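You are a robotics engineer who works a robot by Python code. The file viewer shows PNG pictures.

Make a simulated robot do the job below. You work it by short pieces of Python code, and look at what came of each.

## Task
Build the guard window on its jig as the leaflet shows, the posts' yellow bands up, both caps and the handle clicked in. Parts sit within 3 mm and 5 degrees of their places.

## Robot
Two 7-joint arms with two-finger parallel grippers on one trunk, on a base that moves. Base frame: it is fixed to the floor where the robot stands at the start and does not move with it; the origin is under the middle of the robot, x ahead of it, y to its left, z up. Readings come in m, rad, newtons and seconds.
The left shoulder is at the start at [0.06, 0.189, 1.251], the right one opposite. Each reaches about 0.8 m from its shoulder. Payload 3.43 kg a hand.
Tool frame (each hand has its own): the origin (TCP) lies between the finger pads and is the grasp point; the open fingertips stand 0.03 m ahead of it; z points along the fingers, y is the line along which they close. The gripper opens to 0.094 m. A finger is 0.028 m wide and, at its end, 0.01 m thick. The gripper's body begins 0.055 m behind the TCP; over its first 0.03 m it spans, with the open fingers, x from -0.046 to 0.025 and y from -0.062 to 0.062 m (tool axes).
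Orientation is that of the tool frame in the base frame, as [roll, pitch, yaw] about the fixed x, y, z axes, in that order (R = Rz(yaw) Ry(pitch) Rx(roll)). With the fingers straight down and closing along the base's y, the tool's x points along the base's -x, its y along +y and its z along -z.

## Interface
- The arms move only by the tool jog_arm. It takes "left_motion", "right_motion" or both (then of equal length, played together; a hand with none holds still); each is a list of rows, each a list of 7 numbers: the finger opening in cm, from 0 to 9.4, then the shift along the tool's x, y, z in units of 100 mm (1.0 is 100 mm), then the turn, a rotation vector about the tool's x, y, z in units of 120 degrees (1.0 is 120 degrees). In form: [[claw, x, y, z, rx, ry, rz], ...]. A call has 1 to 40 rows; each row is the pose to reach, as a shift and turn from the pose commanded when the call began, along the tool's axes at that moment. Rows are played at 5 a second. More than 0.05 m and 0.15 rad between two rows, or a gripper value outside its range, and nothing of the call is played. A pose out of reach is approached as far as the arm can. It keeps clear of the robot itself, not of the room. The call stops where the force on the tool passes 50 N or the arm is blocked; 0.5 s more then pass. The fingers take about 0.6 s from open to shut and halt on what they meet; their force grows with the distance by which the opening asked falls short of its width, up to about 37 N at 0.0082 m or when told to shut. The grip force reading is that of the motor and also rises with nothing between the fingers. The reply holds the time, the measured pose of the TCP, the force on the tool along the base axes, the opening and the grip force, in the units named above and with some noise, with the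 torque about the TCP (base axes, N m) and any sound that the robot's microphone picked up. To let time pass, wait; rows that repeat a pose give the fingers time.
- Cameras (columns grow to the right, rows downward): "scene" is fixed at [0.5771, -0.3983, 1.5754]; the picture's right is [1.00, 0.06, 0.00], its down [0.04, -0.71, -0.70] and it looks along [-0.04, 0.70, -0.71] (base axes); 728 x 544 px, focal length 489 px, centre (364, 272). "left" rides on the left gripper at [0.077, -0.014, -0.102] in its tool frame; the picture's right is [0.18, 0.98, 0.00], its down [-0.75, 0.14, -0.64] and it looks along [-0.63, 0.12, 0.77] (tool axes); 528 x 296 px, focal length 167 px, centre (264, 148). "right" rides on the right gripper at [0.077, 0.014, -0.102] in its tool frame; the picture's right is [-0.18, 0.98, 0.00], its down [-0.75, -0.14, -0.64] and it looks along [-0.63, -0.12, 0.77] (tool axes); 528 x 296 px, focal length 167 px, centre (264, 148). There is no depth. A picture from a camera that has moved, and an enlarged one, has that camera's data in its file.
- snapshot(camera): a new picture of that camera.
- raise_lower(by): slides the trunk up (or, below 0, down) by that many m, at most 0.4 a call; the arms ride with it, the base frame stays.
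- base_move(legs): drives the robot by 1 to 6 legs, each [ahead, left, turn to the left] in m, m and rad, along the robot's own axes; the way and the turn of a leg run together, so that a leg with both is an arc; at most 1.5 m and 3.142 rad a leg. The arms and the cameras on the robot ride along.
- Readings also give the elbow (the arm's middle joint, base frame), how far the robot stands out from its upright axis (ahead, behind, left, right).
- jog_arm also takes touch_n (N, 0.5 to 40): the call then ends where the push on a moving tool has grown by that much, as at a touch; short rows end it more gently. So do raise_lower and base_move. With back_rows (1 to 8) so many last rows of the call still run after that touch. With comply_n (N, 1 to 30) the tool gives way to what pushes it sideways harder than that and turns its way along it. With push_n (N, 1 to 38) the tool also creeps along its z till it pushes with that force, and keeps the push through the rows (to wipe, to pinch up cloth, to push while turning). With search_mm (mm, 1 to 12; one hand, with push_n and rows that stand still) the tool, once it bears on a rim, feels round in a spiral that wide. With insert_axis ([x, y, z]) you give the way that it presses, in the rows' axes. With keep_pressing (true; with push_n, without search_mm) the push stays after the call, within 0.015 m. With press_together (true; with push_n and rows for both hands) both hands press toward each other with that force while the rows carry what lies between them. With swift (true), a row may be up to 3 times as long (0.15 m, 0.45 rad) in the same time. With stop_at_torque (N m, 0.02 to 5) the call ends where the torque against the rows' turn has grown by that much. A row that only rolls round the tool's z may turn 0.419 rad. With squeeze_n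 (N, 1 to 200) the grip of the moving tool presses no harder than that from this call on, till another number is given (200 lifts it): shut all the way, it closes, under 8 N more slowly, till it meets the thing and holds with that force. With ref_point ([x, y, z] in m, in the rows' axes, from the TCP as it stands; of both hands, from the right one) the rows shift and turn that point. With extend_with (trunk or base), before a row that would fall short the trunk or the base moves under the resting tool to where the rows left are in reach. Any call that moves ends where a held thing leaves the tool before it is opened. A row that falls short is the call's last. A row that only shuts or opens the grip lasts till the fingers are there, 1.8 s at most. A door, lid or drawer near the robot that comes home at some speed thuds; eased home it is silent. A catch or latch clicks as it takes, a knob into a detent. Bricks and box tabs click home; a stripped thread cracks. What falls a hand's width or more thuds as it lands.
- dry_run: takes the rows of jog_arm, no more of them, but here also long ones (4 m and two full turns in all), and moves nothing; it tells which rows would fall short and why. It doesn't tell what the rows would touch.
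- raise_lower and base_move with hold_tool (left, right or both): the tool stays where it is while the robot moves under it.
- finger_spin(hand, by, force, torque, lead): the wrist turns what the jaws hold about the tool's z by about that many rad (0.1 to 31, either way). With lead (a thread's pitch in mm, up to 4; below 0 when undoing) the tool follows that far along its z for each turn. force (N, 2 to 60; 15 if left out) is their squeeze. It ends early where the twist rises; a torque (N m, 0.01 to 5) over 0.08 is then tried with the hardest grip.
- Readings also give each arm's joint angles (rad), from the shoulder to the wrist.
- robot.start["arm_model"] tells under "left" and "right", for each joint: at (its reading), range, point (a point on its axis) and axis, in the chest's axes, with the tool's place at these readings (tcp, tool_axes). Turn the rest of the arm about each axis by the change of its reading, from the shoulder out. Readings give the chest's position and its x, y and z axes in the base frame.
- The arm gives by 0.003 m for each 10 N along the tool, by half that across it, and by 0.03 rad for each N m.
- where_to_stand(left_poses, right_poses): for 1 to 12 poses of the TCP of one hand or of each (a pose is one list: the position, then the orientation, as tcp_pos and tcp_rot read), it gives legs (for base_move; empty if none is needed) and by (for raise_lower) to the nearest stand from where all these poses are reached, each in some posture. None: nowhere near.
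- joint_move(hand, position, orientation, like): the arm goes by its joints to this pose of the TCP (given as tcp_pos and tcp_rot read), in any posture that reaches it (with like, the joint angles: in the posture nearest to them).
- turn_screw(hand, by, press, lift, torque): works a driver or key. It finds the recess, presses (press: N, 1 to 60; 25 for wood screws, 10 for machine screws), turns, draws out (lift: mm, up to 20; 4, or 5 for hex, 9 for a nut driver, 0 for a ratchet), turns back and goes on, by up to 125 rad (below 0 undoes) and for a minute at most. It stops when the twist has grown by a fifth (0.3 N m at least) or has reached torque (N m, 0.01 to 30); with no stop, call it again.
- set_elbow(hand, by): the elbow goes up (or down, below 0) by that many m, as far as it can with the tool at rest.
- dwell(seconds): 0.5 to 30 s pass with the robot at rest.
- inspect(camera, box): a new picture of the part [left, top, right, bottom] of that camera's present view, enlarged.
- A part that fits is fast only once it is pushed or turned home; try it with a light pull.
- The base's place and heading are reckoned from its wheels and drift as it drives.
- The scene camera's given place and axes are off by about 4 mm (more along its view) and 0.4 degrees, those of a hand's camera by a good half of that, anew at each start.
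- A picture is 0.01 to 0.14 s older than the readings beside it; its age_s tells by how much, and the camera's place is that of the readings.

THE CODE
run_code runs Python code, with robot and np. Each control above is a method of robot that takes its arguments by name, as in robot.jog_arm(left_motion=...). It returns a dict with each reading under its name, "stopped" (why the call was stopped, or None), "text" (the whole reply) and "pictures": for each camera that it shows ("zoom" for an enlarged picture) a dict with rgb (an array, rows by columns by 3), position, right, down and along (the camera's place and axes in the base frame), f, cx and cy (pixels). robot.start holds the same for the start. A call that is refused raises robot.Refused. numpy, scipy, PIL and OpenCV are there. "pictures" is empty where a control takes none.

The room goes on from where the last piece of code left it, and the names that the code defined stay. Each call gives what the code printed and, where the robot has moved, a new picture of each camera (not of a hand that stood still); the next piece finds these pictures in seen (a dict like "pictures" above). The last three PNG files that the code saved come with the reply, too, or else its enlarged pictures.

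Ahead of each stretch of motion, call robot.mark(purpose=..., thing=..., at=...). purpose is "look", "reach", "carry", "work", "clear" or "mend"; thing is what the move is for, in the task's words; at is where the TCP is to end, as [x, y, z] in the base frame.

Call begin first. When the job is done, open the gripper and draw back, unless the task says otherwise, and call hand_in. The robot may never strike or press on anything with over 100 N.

Request:
begin()

```text
The code runs in /workdir/runs/start0.
time_s: 0.0
left_tcp_pos: [0.2389, 0.5005, 1.1013]
left_tcp_rot: [-3.139, 0.001, -3.141]
left_wrist_force: [0.2, -1.5, -0.6]
left_moment: [0.0, 0.02, 0.01]
left_width: 0.0941
left_finger_force: 0.1
left_joint angles: [1.051, 0.281, 0.394, 1.838, 0.0, 0.628, -1.051]
left_elbow: [0.1449, 0.3367, 1.5056]
right_tcp_pos: [0.3254, -0.1253, 1.1235]
right_tcp_rot: [-3.14, -0.001, -3.141]
right_wrist_force: [-0.7, 0.3, -0.8]
right_moment: [0.02, 0.04, -0.01]
right_width: 0.0938
right_finger_force: 0.2
right_joint angles: [-0.232, 0.075, 0.309, 2.215, 0.0, 0.543, 0.232]
right_elbow: [0.1637, -0.1644, 1.5436]
trunk travel left (down, up): [-0.823, 0.167]
robot x, y, heading: [-0.0009, -0.0011, 0.002]
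stands out: [0.376, 0.23, 0.562, 0.267]
chest position: [0.0004, 0.0018, 1.2497]
chest axes: [[1.0, 0.0, -0.0007], [0.0, 1.0, -0.001], [0.0007, 0.001, 1.0]]
at 0 s; pictures: scene, right, left
```

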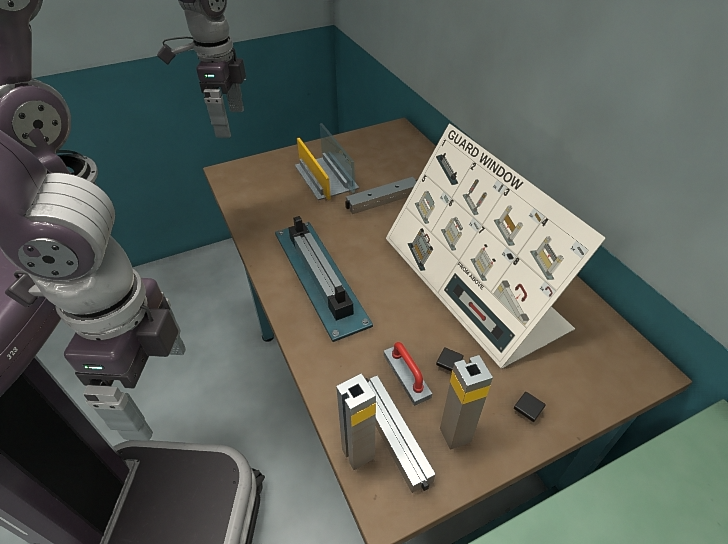

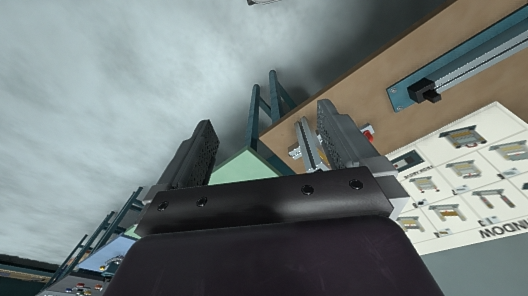

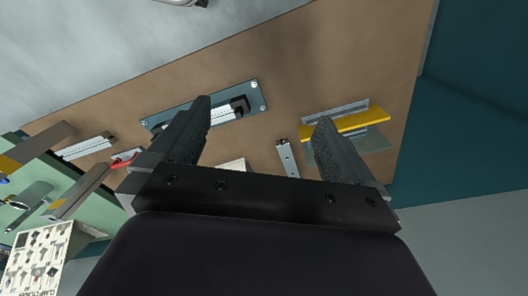

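```python
from PIL import Image
import cv2
def zoom(cam, box, name):
    r = robot.inspect(camera=cam, box=box)
    p = r['pictures']['zoom']
    Image.fromarray(p['rgb']).save(name)
    return p
z1 = zoom('scene',[380,110,610,370],'z1.png')
print({k:(v if k!='rgb' else v.shape) for k,v in z1.items()})
z2 = zoom('scene',[400,130,520,220],'z2.png')
z3 = zoom('scene',[480,190,600,280],'z3.png')
print(robot.start.keys())
print(robot.start['arm_model'])
```

```text
{'position': array([ 0.5771, -0.3983,  1.5754]), 'right': array([0.9982, 0.0597, 0.    ]), 'down': array([ 0.0427, -0.7136, -0.6993]), 'along': array([-0.0418,  0.698 , -0.7149]), 'f': 1023.4, 'cx': 89.9, 'cy': 339.0, 'age_s': 0.035, 'rgb': (544, 728, 3)}
dict_keys(['stopped', 'text', 'time_s', 'left_tcp_pos', 'left_tcp_rot', 'left_wrist_force', 'left_moment', 'left_width', 'left_finger_force', 'left_joint angles', 'left_elbow', 'right_tcp_pos', 'right_tcp_rot', 'right_wrist_force', 'right_moment', 'right_width', 'right_finger_force', 'right_joint angles', 'right_elbow', 'trunk travel left (down, up)', 'robot x, y, heading', 'stands out', 'chest position', 'chest axes', 'pictures', 'arm_model'])
{'left': {'at': [1.04999, 0.28013, 0.39497, 1.83783, 0.0, 0.62849, -1.04999], 'range': [[-2.25147, 2.25147], [-0.31416, 2.70526], [-0.45379, 1.65806], [0.03491, 2.56563], [-2.86234, 2.86234], [-2.00713, 0.95993], [-3.00197, 3.00197]], 'point': [[0.0592, 0.1876, -0.0994], [0.0591, 0.1875, 0.0006], [0.0809, 0.2255, 0.1533], [0.1436, 0.3349, 0.2557], [0.1829, 0.4034, 0.2062], [0.2369, 0.4974, 0.0575], [0.2369, 0.4975, -0.0125]], 'axis': [[-0.0007, -0.001, 1.0], [-0.8674, 0.4975, -0.0001], [-0.8674, 0.4975, -0.0001], [-0.8674, 0.4975, -0.0001], [-0.2931, -0.5109, 0.8081], [-0.8674, 0.4976, -0.0001], [-0.0007, -0.0011, 1.0]],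 'slides': [False, False, False, False, False, False, False], 'tcp': [0.237, 0.4977, -0.1475], 'tool_axes': [[-1.0, 0.0, -0.0007], [0.0, 1.0, 0.0011], [0.0007, 0.0011, -1.0]]}, 'right': {'at': [-0.23283, 0.07505, 0.3084, 2.21482, -0.00017, 0.54332, 0.23283], 'range': [[-2.25147, 2.25147], [-0.31416, 2.70526], [-0.45379, 1.65806], [0.03491, 2.56563], [-2.86234, 2.86234], [-2.00713, 0.95993], [-3.00197, 3.00197]], 'point': [[0.0592, -0.19, -0.0998], [0.0591, -0.1901, 0.0002], [0.0706, -0.1875, 0.1586], [0.1596, -0.1665, 0.2929], [0.2321, -0.1493, 0.2368], [0.3247, -0.1272, 0.0794], [0.3247, -0.1272, 0.0094]], 'axis': [[0.0007, 0.001, -1.0], [-0.2307, 0.973, 0.0008], [-0.2307, 0.973, 0.0008], [-0.2307, 0.973, 0.0008], [0.5036, 0.1201, -0.8556], [-0.2308, 0.973, 0.0008], [0.0006, 0.001, -1.0]], 'slides': [False, False, False, False, False, False, False], 'tcp': [0.3248, -0.127, -0.1256], 'tool_axes': [[-1.0, -0.0001, -0.0006], [-0.0001, 1.0, 0.001], [0.0006, 0.001, -1.0]]}}
at 0 s; pictures: z1.png, z2.png, z3.png
```

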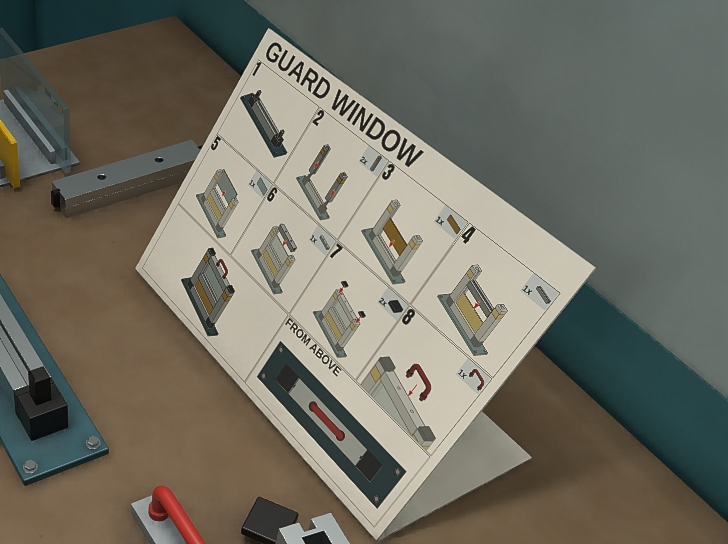

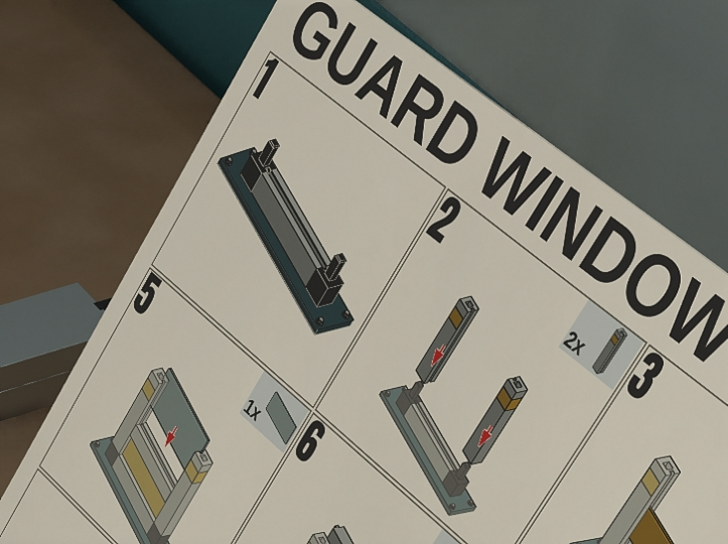

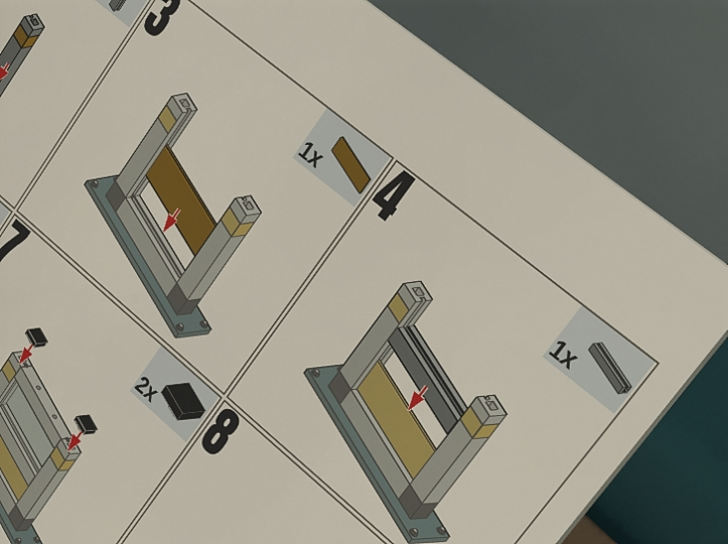

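```python
sc = robot.start['pictures']['scene']
print({k:(v if k!='rgb' else v.shape) for k,v in sc.items()})
def K(p): return np.array([[p['f'],0,p['cx']],[0,p['f'],p['cy']],[0,0,1.]])
def mosaic(cam, box, S=6, base=None):
    base = base or robot.snapshot(camera=cam)['pictures'][cam]
    H0,W0 = base['rgb'].shape[:2]
    l,t,r,b = box
    W=int((r-l)*S); Hh=int((b-t)*S)
    out=np.zeros((Hh,W,3),np.uint8)
    P=dict(base); P['f']=base['f']*S; P['cx']=(base['cx']-l)*S; P['cy']=(base['cy']-t)*S
    tw,th=W0/S,H0/S
    nx=int(np.ceil((r-l-tw)/(tw-4)))+1; ny=int(np.ceil((b-t-th)/(th-4)))+1
    xs=np.linspace(l,r-tw,max(nx,1)); ys=np.linspace(t,b-th,max(ny,1))
    for y in ys:
        for x in xs:
            x=min(max(x,0),W0-tw); y=min(max(y,0),H0-th)
            p=robot.inspect(camera=cam,box=[round(x),round(y),round(x+tw),round(y+th)])['pictures']['zoom']
            s=P['f']/p['f']
            M=np.array([[s,0,P['cx']-s*p['cx']+0.5*s-0.5],[0,s,P['cy']-s*p['cy']+0.5*s-0.5]])
            w=cv2.warpAffine(p['rgb'],M,(W,Hh),flags=cv2.INTER_LINEAR)
            m=cv2.warpAffine(np.ones(p['rgb'].shape[:2],np.uint8)*255,M,(W,Hh))==255
            out[m]=w[m]
    P['rgb']=out
    return P
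M0 = mosaic('scene',[250,100,620,510])
Image.fromarray(M0['rgb']).save('M0.png')
src=np.float32([[449.5,124],[605,238],[501,367],[386.5,239]])
src=(src-[250,100])*6
Hm=cv2.getPerspectiveTransform(np.float32(src),np.float32([[0,0],[1800,0],[1800,1300],[0,1300]]))
lf=cv2.warpPerspective(M0['rgb'],Hm,(1800,1300),flags=cv2.INTER_CUBIC)
Image.fromarray(lf).save('leaf.png')
```

```text
{'position': array([ 0.5771, -0.3983,  1.5754]), 'right': array([0.9982, 0.0597, 0.    ]), 'down': array([ 0.0427, -0.7136, -0.6993]), 'along': array([-0.0418,  0.698 , -0.7149]), 'f': 489.1, 'cx': 364.0, 'cy': 272.0, 'age_s': 0.035, 'rgb': (544, 728, 3)}
at 0 s; pictures: leaf.png
```

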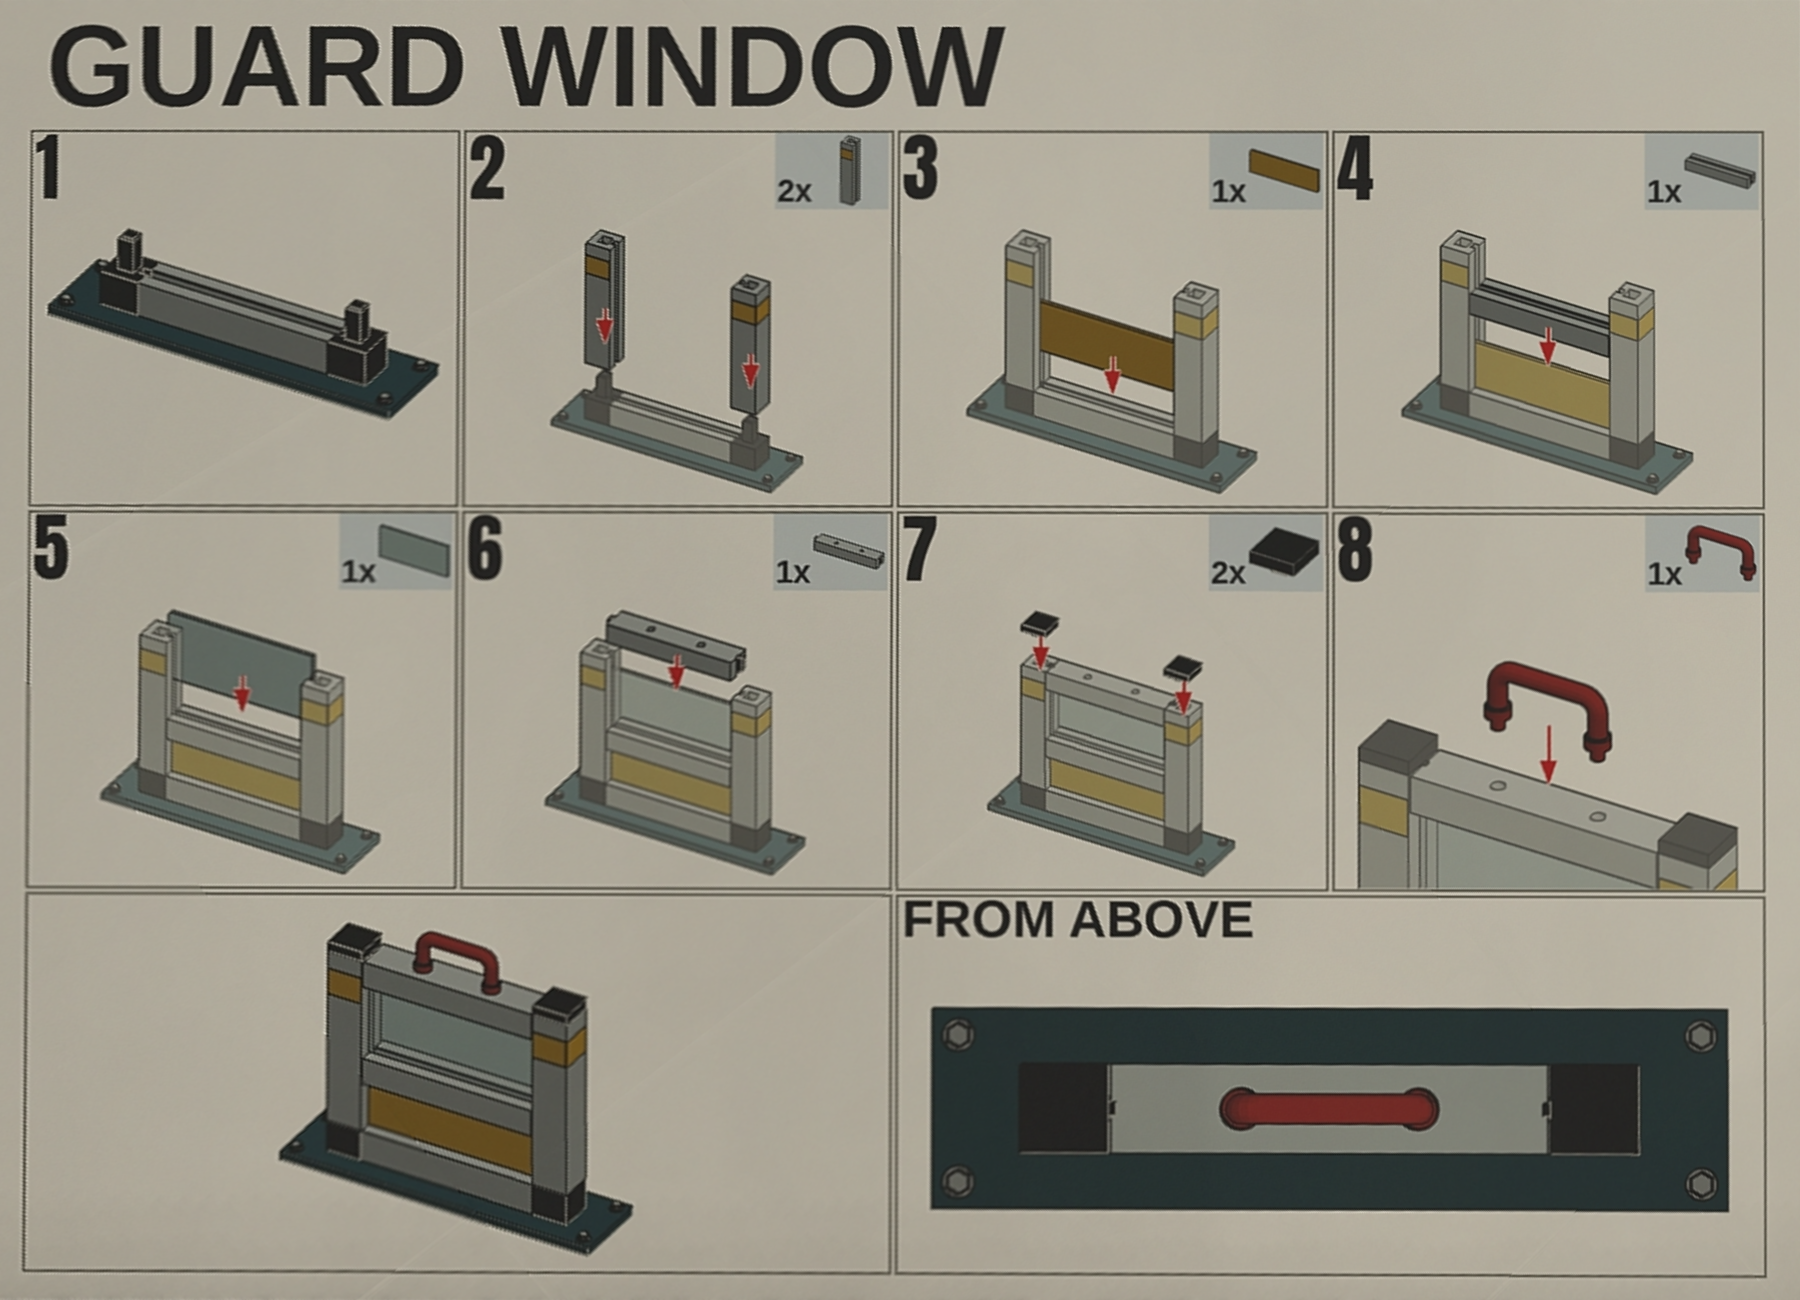

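```python
def crop(P, box, s=1.0):
    l,t,r,b=[int(v) for v in box]
    Q=dict(P); im=P['rgb'][t:b,l:r]
    if s!=1: im=cv2.resize(im,None,fx=s,fy=s,interpolation=cv2.INTER_CUBIC)
    Q['rgb']=im; Q['f']=P['f']*s; Q['cx']=(P['cx']-l)*s; Q['cy']=(P['cy']-t)*s
    return Q
def save(P,name,g=1.0):
    im=P['rgb'] if isinstance(P,dict) else P
    if g!=1: im=(255*(im/255.)**g).astype(np.uint8)
    Image.fromarray(im).save(name)
def sbox(l,t,r,b): return [(l-250)*6,(t-100)*6,(r-250)*6,(b-100)*6]
A=crop(M0,sbox(325,330,555,505)); save(A,'A.png',0.8)
B=crop(M0,sbox(265,205,385,350),1.5); save(B,'B.png',0.7)
C=crop(M0,sbox(285,115,425,220),1.5); save(C,'C.png',0.7)
```

```text
at 0 s; pictures: A.png, B.png, C.png
```

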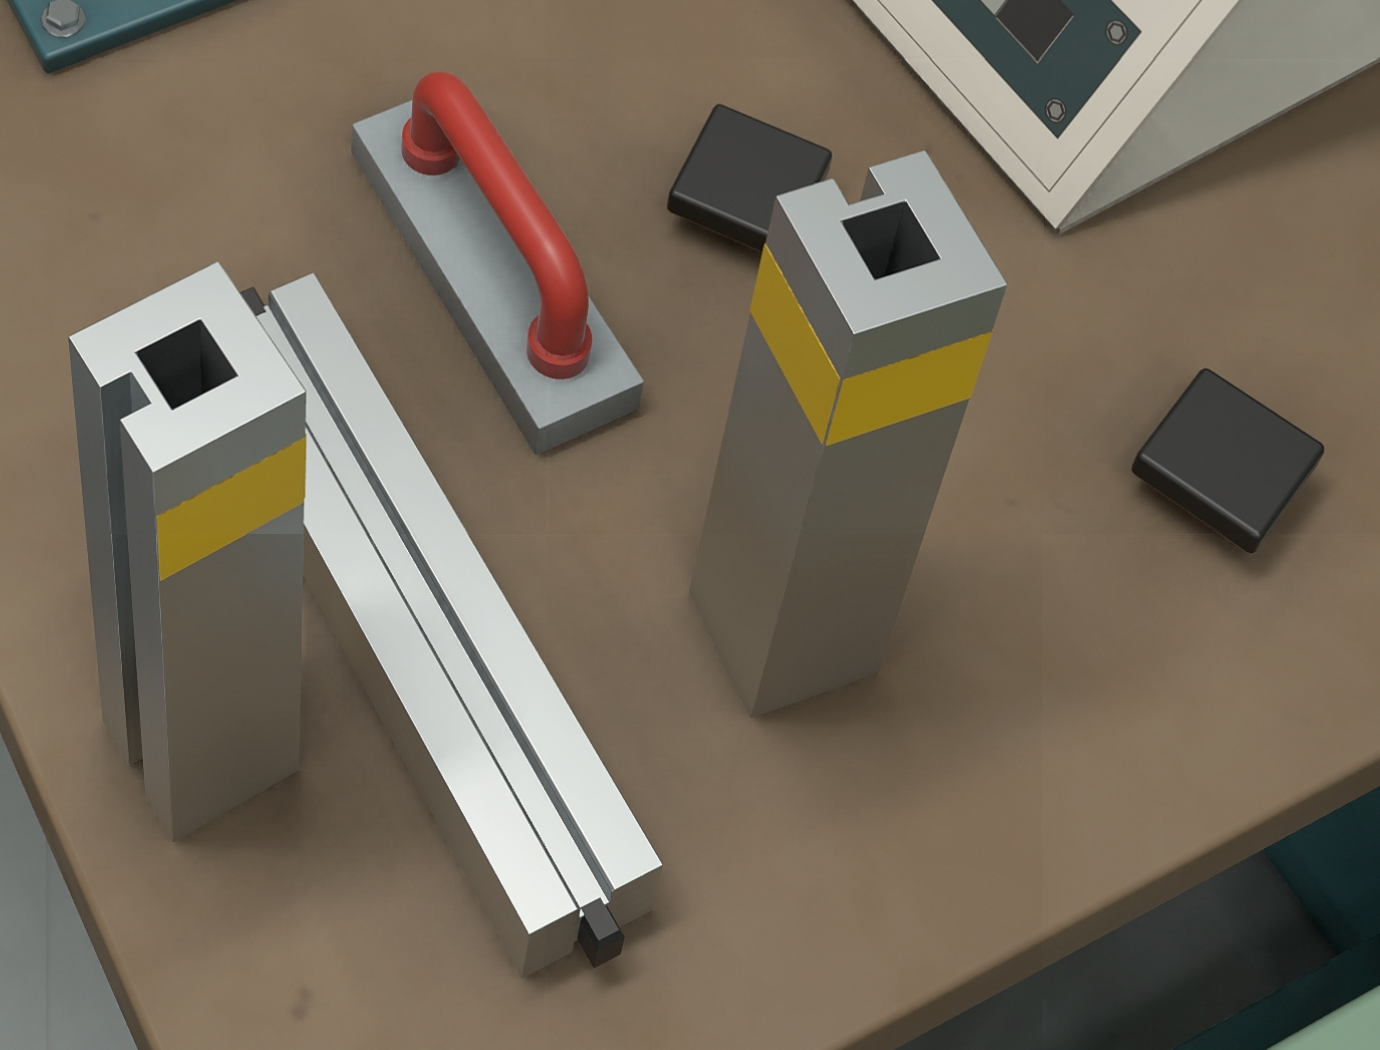

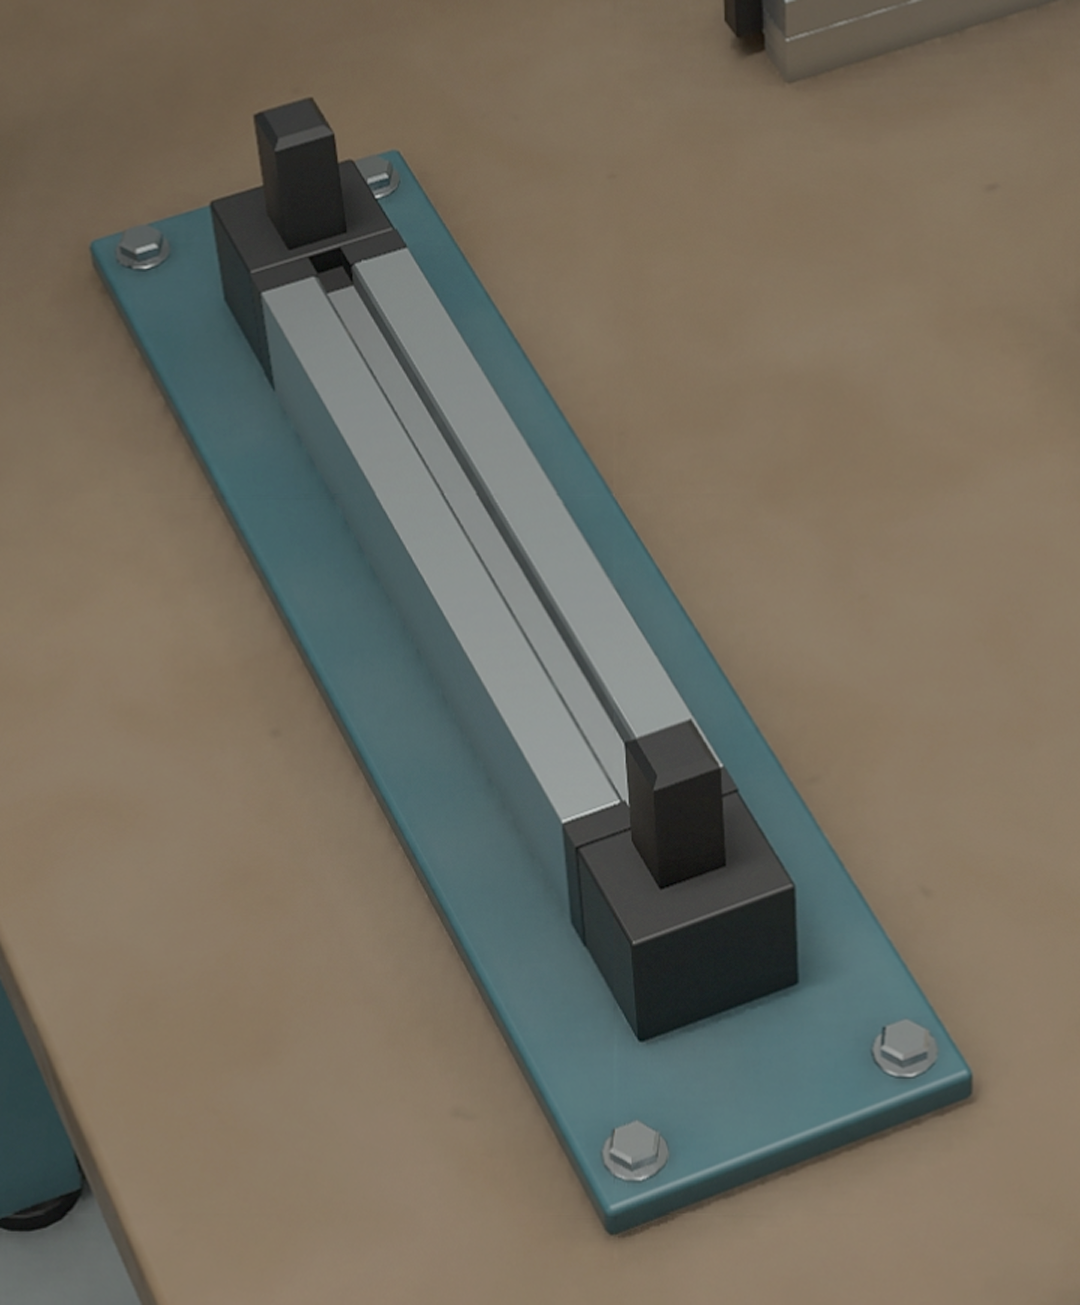

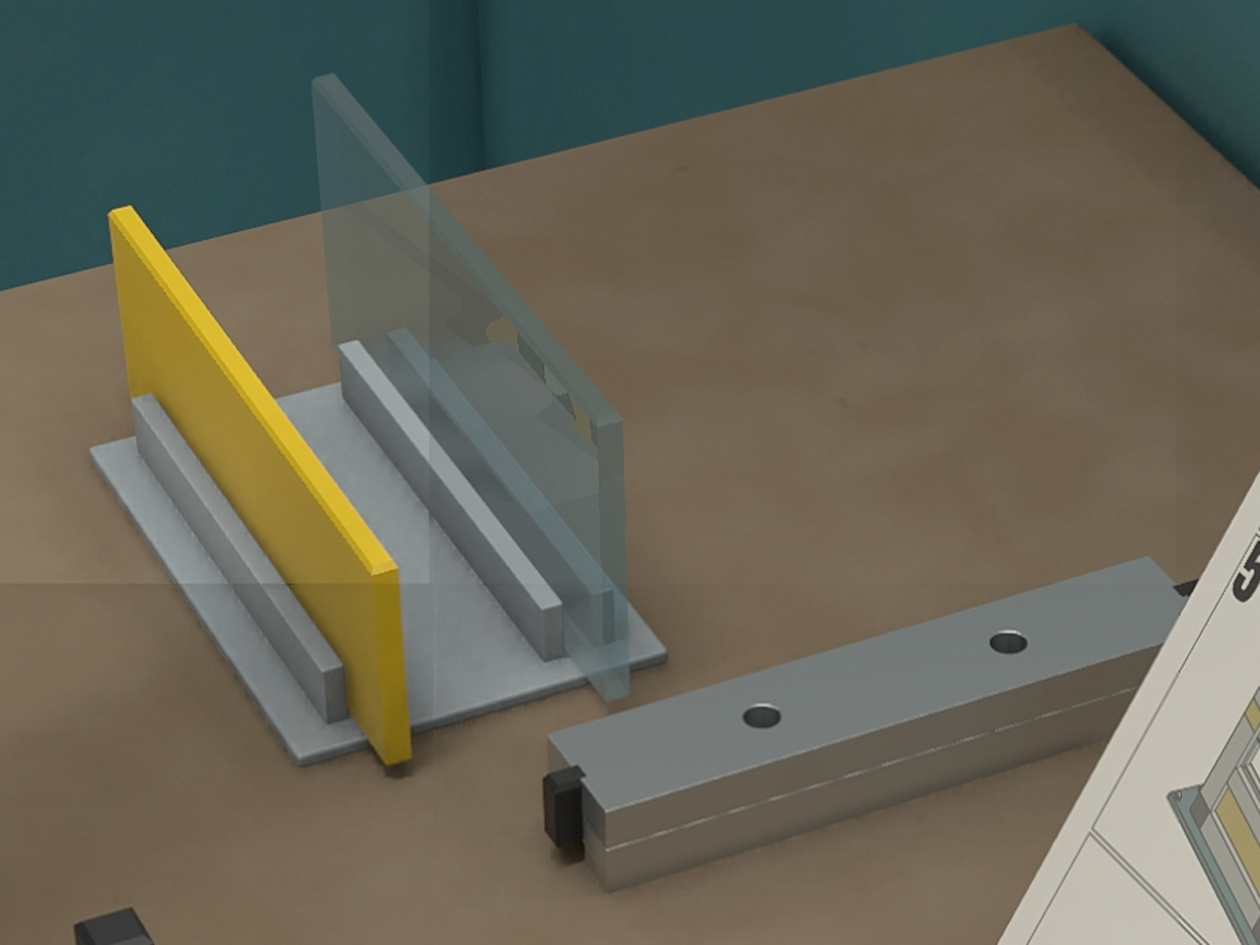

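```python
L0 = mosaic('left',[0,60,400,230],S=4)
save(L0,'L0.png',0.8)
R0 = mosaic('right',[270,20,528,190],S=6)
save(R0,'R0.png',0.8)
print({k:(v if k!='rgb' else v.shape) for k,v in L0.items()})
print({k:(v if k!='rgb' else v.shape) for k,v in R0.items()})
```

```text
{'position': array([0.1626, 0.4869, 1.2033]), 'right': array([-0.1838,  0.983 , -0.0016]), 'down': array([0.7532, 0.1418, 0.6423]), 'along': array([ 0.6315,  0.1168, -0.7665]), 'f': 669.2, 'cx': 1056.0, 'cy': 352.0, 'age_s': 0.049, 'rgb': (680, 1600, 3)}
{'position': array([ 0.2492, -0.1101,  1.227 ]), 'right': array([ 1.843e-01,  9.828e-01, -9.000e-04]), 'down': array([ 0.7537, -0.1408,  0.642 ]), 'along': array([ 0.6308, -0.1191, -0.7668]), 'f': 1003.8000000000001, 'cx': -36.0, 'cy': 768.0, 'age_s': 0.044, 'rgb': (1020, 1548, 3)}
at 0 s; pictures: L0.png, R0.png
```

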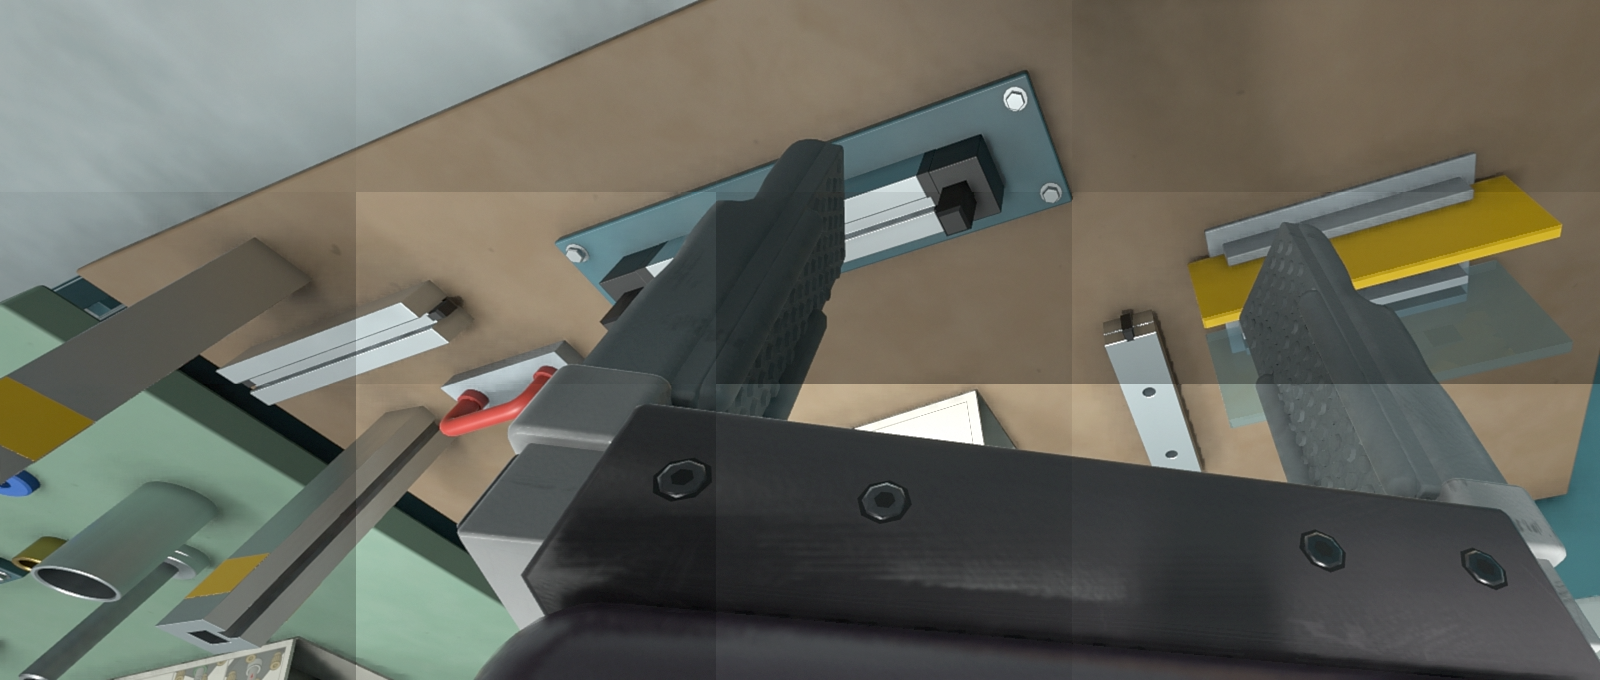

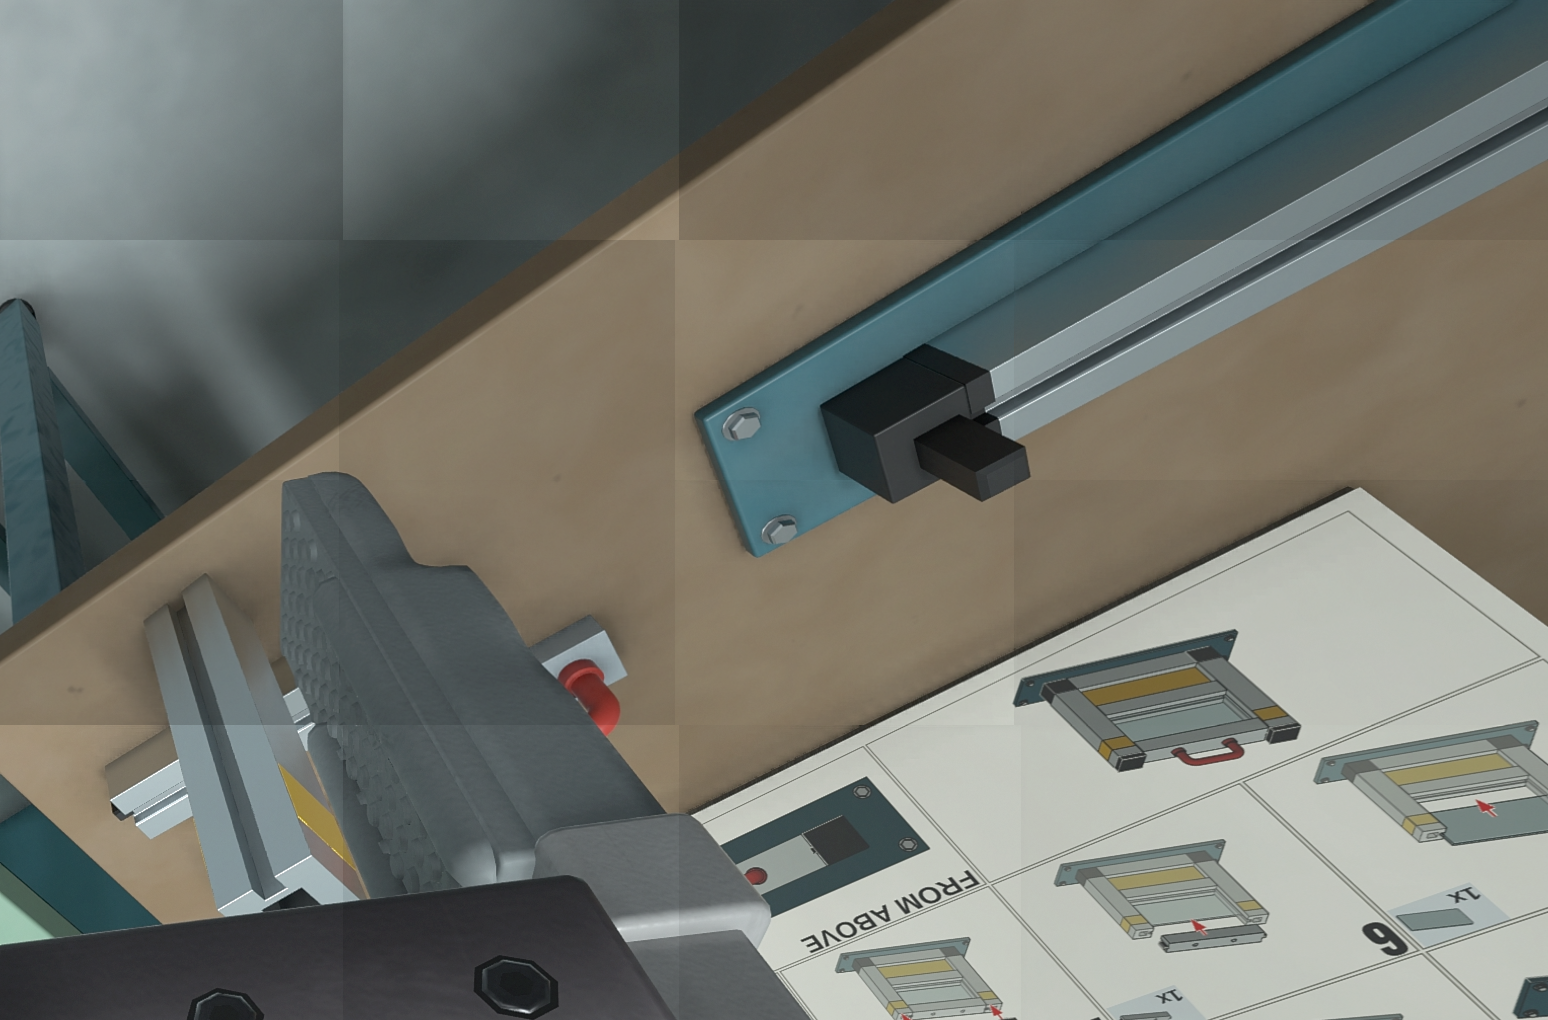

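```python
np.set_printoptions(precision=4,suppress=True,linewidth=150)
from scipy.spatial.transform import Rotation as Rot
from scipy.optimize import least_squares
def ray(P,uv):
    d=np.array(P['along'])+np.array(P['right'])*(uv[0]-P['cx'])/P['f']+np.array(P['down'])*(uv[1]-P['cy'])/P['f']
    return np.array(P['position']),d/np.linalg.norm(d)
def proj(P,X):
    d=np.asarray(X)-np.array(P['position'])
    z=d@P['along']
    return np.stack([P['cx']+P['f']*(d@P['right'])/z,P['cy']+P['f']*(d@P['down'])/z],-1)
def onz(P,uv,z):
    o,d=ray(P,uv); return o+d*(z-o[2])/d[2]
def tri(*obs):
    Am=np.zeros((3,3));b=np.zeros(3)
    for P,uv in obs:
        o,d=ray(P,uv);M=np.eye(3)-np.outer(d,d);Am+=M;b+=M@o
    X=np.linalg.solve(Am,b)
    e=[np.linalg.norm(np.cross(X-ray(P,uv)[0],ray(P,uv)[1])) for P,uv in obs]
    return X,np.array(e)
pts={
'bolt_rn':[(B,(634,1140)),(R0,(741,427)),(L0,(574,256))],
'bolt_rf':[(B,(904,1039)),(R0,(780,533))],
'bolt_ln':[(B,(141,238)),(L0,(1015,101))],
'bolt_lf':[(B,(374,167)),(L0,(1051,194))],
'blk_r_n':[(B,(634,944)),(R0,(874,436))],
'blk_r_f':[(B,(794,885)),(R0,(893,503))],
'blk_r_nb':[(B,(640,1041)),(R0,(821,406))],
'blk_l_n':[(B,(211,203)),(L0,(977,156))],
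'blk_l_f':[(B,(353,160)),(L0,(1001,211))],
'hole1':[(C,(762,716)),(L0,(1149,392))],
'hole2':[(C,(1008,642)),(L0,(1171,454))],
'yp1':[(C,(109,213)),(L0,(1561,225))],
'yp2':[(C,(372,573)),(L0,(1204,320))],
'p1b1':[(A,(175,841)),(R0,(144,621))],
'p1b2':[(A,(104,722)),(R0,(207,573)),(L0,(254,237))],
'p1t':[(A,(154,471)),(R0,(222,913))],
'mr':[(A,(529,934)),(R0,(110,798)),(L0,(216,371))],
'hs':[(A,(353,126)),(R0,(604,629))],
}
for k,v in pts.items(): print(k,*tri(*v))
```

```text
bolt_rn [0.4802 0.1949 0.791 ] [0.0044 0.002  0.003 ]
bolt_rf [0.5421 0.2358 0.7823] [0.0004 0.0004]
bolt_ln [0.3155 0.4909 0.7895] [0.0053 0.0053]
bolt_lf [0.3741 0.5245 0.7881] [0.006 0.006]
blk_r_n [0.4811 0.2358 0.8127] [0.0001 0.0001]
blk_r_f [0.5157 0.2559 0.8122] [0.0002 0.0002]
blk_r_nb [0.4811 0.2358 0.7781] [0.0003 0.0003]
blk_l_n [0.3415 0.4728 0.8187] [0.0049 0.0049]
blk_l_f [0.3762 0.4923 0.8182] [0.0053 0.0053]
hole1 [0.5273 0.6351 0.8012] [0.0047 0.0047]
hole2 [0.5985 0.6758 0.8009] [0.0047 0.0047]
yp1 [0.3094 0.8322 0.8406] [0.0054 0.0054]
yp2 [0.416  0.6372 0.8454] [0.0043 0.0043]
p1b1 [ 0.5415 -0.0695  0.7718] [0.0006 0.0006]
p1b2 [ 0.5163 -0.0392  0.7774] [0.003  0.0028 0.0031]
p1t [ 0.5399 -0.0696  0.9769] [0.0016 0.0016]
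mr [ 0.6329 -0.1018  0.8066] [0.0025 0.0029 0.0025]
hs [0.5825 0.1622 0.7834] [0.0006 0.0006]
at 0 s; pictures: none, as the robot has not moved
```

```python
GL=mosaic('scene',[140,0,270,150]); save(GL,'GL.png',0.7)
GR=mosaic('scene',[0,240,200,460],S=5); save(GR,'GR.png',0.7)
for n,uv in dict(tl=(203,168),tf=(405,118),tr=(692,381),tn=(367,543),tn2=(397,543),lf1=(386.5,239),lf2=(501,367),lf3=(575,328)).items():
    X=onz(sc,uv,0.771); print(n,X, 'uv',X[0]*.866+X[1]*.5,-X[0]*.5+X[1]*.866)
for z in (0.1,0.2,0.3): print(onz(sc,(257,490),z),onz(sc,(130,470),z))
print(onz(sc,(268,338),0))
```

```text
tl [0.038 0.781 0.771] uv 0.42340510963532013 0.6573391915147265
tf [0.6233 1.1101 0.771 ] uv 1.094859680241302 0.6496922944030048
tr [1.1657 0.1366 0.771 ] uv 1.0777760531367835 -0.46455649133579446
tn [ 0.5683 -0.1772  0.771 ] uv 0.4035650050612657 -0.43763604673253453
tn2 [ 0.613  -0.1745  0.771 ] uv 0.44359156383575066 -0.4576607035673471
lf1 [0.5786 0.5039 0.771 ] uv 0.7530076383862192 0.1470747734483565
lf2 [0.8098 0.1464 0.771 ] uv 0.7745034557737873 -0.2780773496455355
lf3 [0.9755 0.2514 0.771 ] uv 0.9704578223912246 -0.27005890673273464
[0.2305 0.129  0.1   ] [-0.1652  0.1643  0.1   ]
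[0.254  0.0932 0.2   ] [-0.1149  0.1262  0.2   ]
[0.2775 0.0575 0.3   ] [-0.0645  0.088   0.3   ]
[0.1255 0.7502 0.    ]
at 0 s; pictures: GL.png, GR.png
```

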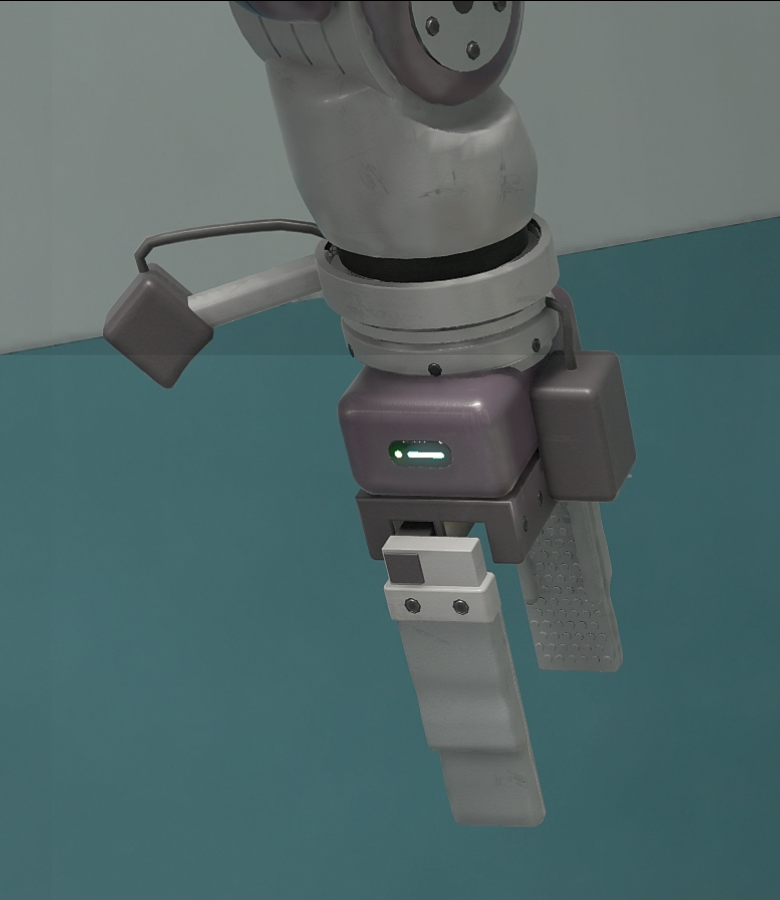

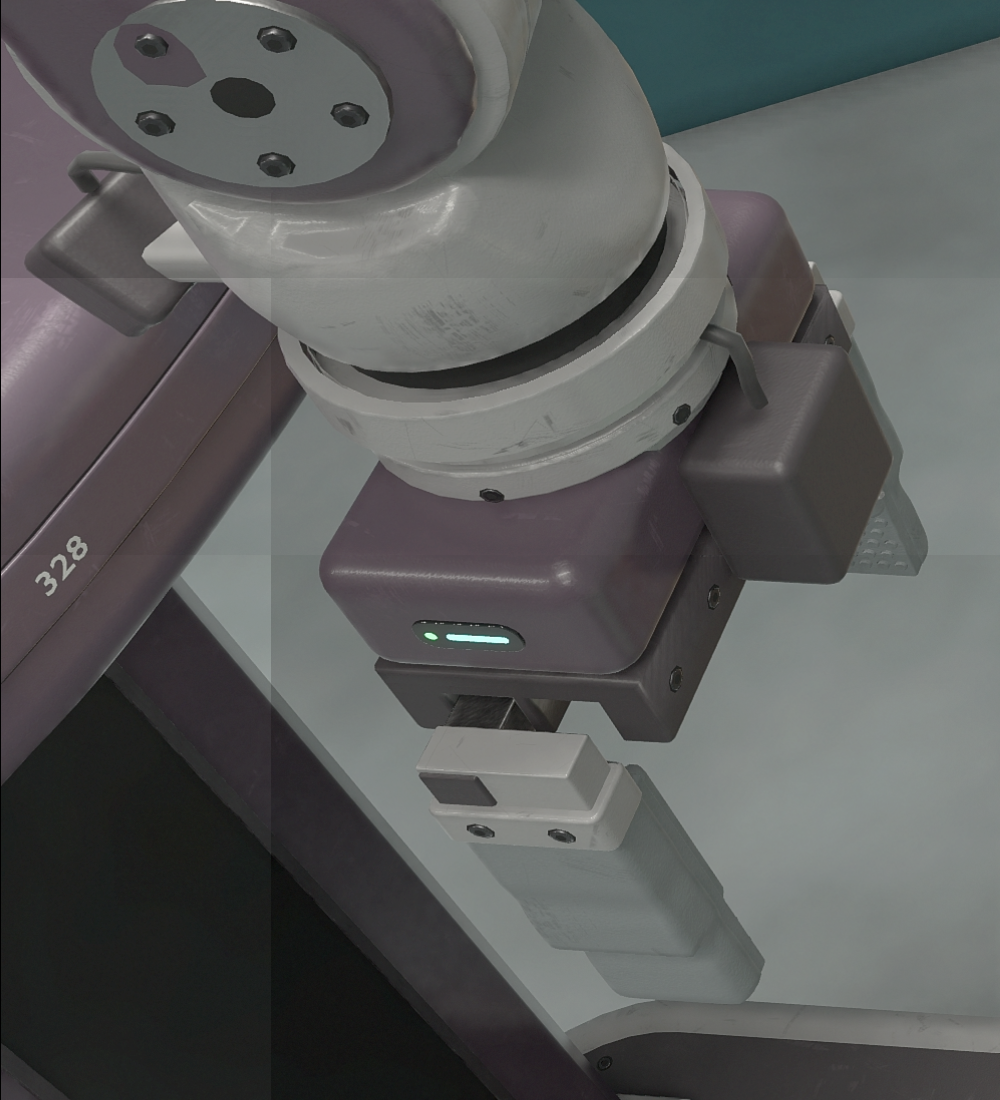

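```python
def Rz(a): return Rot.from_rotvec([0,0,a]).as_matrix()
def corr(P,dp,dr):
    Q=dict(P); R=Rot.from_rotvec(dr).as_matrix()
    Q['position']=np.array(P['position'])+dp
    for k in('right','down','along'): Q[k]=R@np.array(P[k])
    return Q
from scipy.ndimage import map_coordinates, gaussian_filter
def edge(P,p,q,w=5,n=None,trim=0.12):
    im=P['rgb'].astype(np.float32)
    p=np.array(p,float);q=np.array(q,float);L=np.linalg.norm(q-p);t=(q-p)/L;nn=np.array([-t[1],t[0]])
    n=n or int(min(max(L/3,6),60))
    ss=np.linspace(trim,1-trim,n)*L; oo=np.arange(-w-1.5,w+1.51,0.25)
    G=p+ss[:,None,None]*t+oo[None,:,None]*nn-0.5
    v=np.stack([sum(map_coordinates(im[...,c],[G[...,1]+k*t[1],G[...,0]+k*t[0]],order=1,mode='nearest') for k in(-1,0,1)) for c in range(3)],-1)
    g=np.linalg.norm(gaussian_filter(v,(0,3,0),order=(0,1,0)),axis=-1); g[:,:6]=0; g[:,-6:]=0
    o=oo[g.argmax(1)]
    r=least_squares(lambda x:x[0]+x[1]*ss/L-o,[np.median(o),0],loss='cauchy',f_scale=0.4)
    return p+nn*r.x[0],q+nn*(r.x[0]+r.x[1]),np.median(abs(r.fun))
def isect(l1,l2):
    h=lambda l:np.cross([*l[0],1],[*l[1],1]); x=np.cross(h(l1),h(l2)); return x[:2]/x[2]
def quad(P,c,w=4):
    n=len(c);ls=[edge(P,c[i],c[(i+1)%n],w) for i in range(n)]
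    return np.array([isect(ls[i-1],ls[i]) for i in range(n)])
p1top=quad(A,[(154,471),(306,394),(219,263),(69,338)]); p1hole=quad(A,[(172,410),(238,376),(202,320),(136,353)])
p2top=quad(A,[(854,334),(1006,286),(925,151),(777,197)]); p2hole=quad(A,[(875,280),(940,259),(906,200),(841,221)])
print(p1top,p2top,p1hole,p2hole,sep='\n')
ZT=0.771
def obj(c,a,loc): return np.array([c[0],c[1],ZT])+np.array(loc,float)@Rz(a).T
sq=np.array([[-1,-1],[1,-1],[1,1],[-1,1]])/2
def model(x):
    dr=x[:3]*[1,1,0]; w,H,hw=x[3:6]; c1,a1,c2,a2=x[6:8],x[8],x[9:11],x[11]
    cj,aj,Lj,hb,hp,hs,bx,by,bz=x[12:14],*x[14:22]
    cm,am,Lm,hm=x[22:24],*x[24:27]
    O=[]
    for c,a,top,hole in((c1,a1,p1top,p1hole),(c2,a2,p2top,p2hole)):
        for i in range(4):
            O.append((A,obj(c,a,[*(sq[i]*w),H]),top[i],0.6)); O.append((A,obj(c,a,[*(sq[i]*hw),H]),hole[i],0.6))
    for i,uv in((0,(175,841)),(1,(300,771)),(3,(103,721))): O.append((A,obj(c1,a1,[*(sq[i]*w),0]),uv,1.5))
    for i,uv in((0,(752,717)),(1,(877,674)),(3,(689,596))): O.append((A,obj(c2,a2,[*(sq[i]*w),0]),uv,1.5))
    for loc,uv in(([-w/2,-Lj/2-w/2,hb],(634,944)),([w/2,-Lj/2-w/2,hb],(795,885)),([-w/2,-Lj/2+w/2,hb],(577,847)),([w/2,-Lj/2+w/2,hb],(737,792)),
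                  ([-w/2,-Lj/2-w/2,hp],(640,1042)),([w/2,-Lj/2-w/2,hp],(798,982)),
                  ([-w/2,Lj/2+w/2,hb],(210,202)),([w/2,Lj/2+w/2,hb],(353,160)),([-w/2,Lj/2-w/2,hb],(250,272)),([w/2,Lj/2-w/2,hb],(395,228)),([-w/2,Lj/2+w/2,hp],(225,300)),
                  ([-bx,-by,bz],(634,1140)),([bx,-by,bz],(904,1039)),([-bx,by,bz],(141,238)),([bx,by,bz],(374,167))):
        O.append((B,obj(cj,aj,loc),uv,2))
    for loc,uv in(([-w/2,-Lm/2,hm],(529,934)),([w/2,-Lm/2,hm],(662,864)),([w/2,Lm/2,hm],(314,274)),([-w/2,-Lm/2,0],(524,977)),([w/2,-Lm/2,0],(653,910))):
        O.append((A,obj(cm,am,loc),uv,1.5))
    return dr,O
def res(x):
    dr,O=model(x)
    r=[(proj(corr(P,0,dr),X)-uv)/s for P,X,uv,s in O]
    return np.concatenate(r+[x[:3]/0.007,[(x[18]-0.08)]])
x0=np.array([0,0,0,.04,.2,.017,.55,-.04,.55,.72,.02,.45,.43,.36,.53,.24,.042,.008,.08,.034,.17,.012,.61,0,.55,.2,.03])
r=least_squares(res,x0,x_scale=0.01); xs=r.x
print(r.cost,len(r.fun)); print('dr',xs[:3],'w,H,hw',xs[3:6],'\np1',xs[6:9],'p2',xs[9:12],'\njig',xs[12:15],'Lj,hb,hp',xs[15:18],'bolt',xs[19:22],'\nmid',xs[22:27])
print(np.sqrt(np.diag(np.linalg.pinv(r.jac.T@r.jac))))
print(r.fun.round(1))
```

```text
[[153.0035 472.371 ]
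 [304.8974 392.1026]
 [218.2864 261.4496]
 [ 68.968  337.0159]]
[[ 853.9616  334.2719]
 [1007.0397  284.9485]
 [ 925.2452  150.4141]
 [ 775.9371  196.0249]]
[[172.0485 410.3582]
 [238.377  375.7953]
 [200.7601 318.8164]
 [134.8189 352.3062]]
[[874.5711 280.1652]
 [940.8369 259.11  ]
 [905.6831 200.7531]
 [840.5429 221.0112]]
145.33705618766527 88
dr [0.0018 0.0085 0.    ] w,H,hw [0.0403 0.2034 0.0175] 
p1 [ 0.5396 -0.0407  0.5863] p2 [0.7055 0.0021 0.3908] 
jig [0.4105 0.4325 0.504 ] Lj,hb,hp [ 0.2731 -0.0157 -0.0524] bolt [ 0.0365  0.186  -0.0482] 
mid [ 0.5975 -0.0015  0.5144  0.2011  0.0298]
[0.0025 0.0009 0.007  0.0001 0.0006 0.0001 0.0005 0.0024 0.0023 0.0007 0.0026 0.0024 0.0014 0.007  0.0011 0.0023 0.0056 0.0059 1.     0.0004 0.0015
 0.0058 0.0007 0.0026 0.0026 0.0009 0.001 ]
[-0.6 -0.3 -0.1  0.   1.5 -1.  -0.4  0.3  0.1  0.7 -0.4  0.  -0.1 -0.   0.4 -0.2 -0.3 -0.5  0.1  0.3  0.  -0.5 -0.2  0.3 -0.5  0.5 -0.2 -0.3  0.8
  0.7 -0.4 -0.2 -1.   1.7 -0.5 -0.1  0.5 -0.  -0.4  1.3  1.5  0.1  0.9 -2.2  3.5  2.1 -1.5  4.1  0.1 -5.5 -5.8 -4.2  4.1  0.6 -1.2  3.3  1.3 -3.2
 -4.5 -1.9  5.   3.4 -0.7  4.9  1.1 -4.3 -0.4  0.3  0.3 -0.5 -0.3 -0.1 -1.3  0.6  0.6 -0.2  0.6  0.4 -0.   0.  -0.8  0.2 -0.4 -0.4  0.3  1.2  0.
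  0. ]
at 0 s; pictures: none, as the robot has not moved
```

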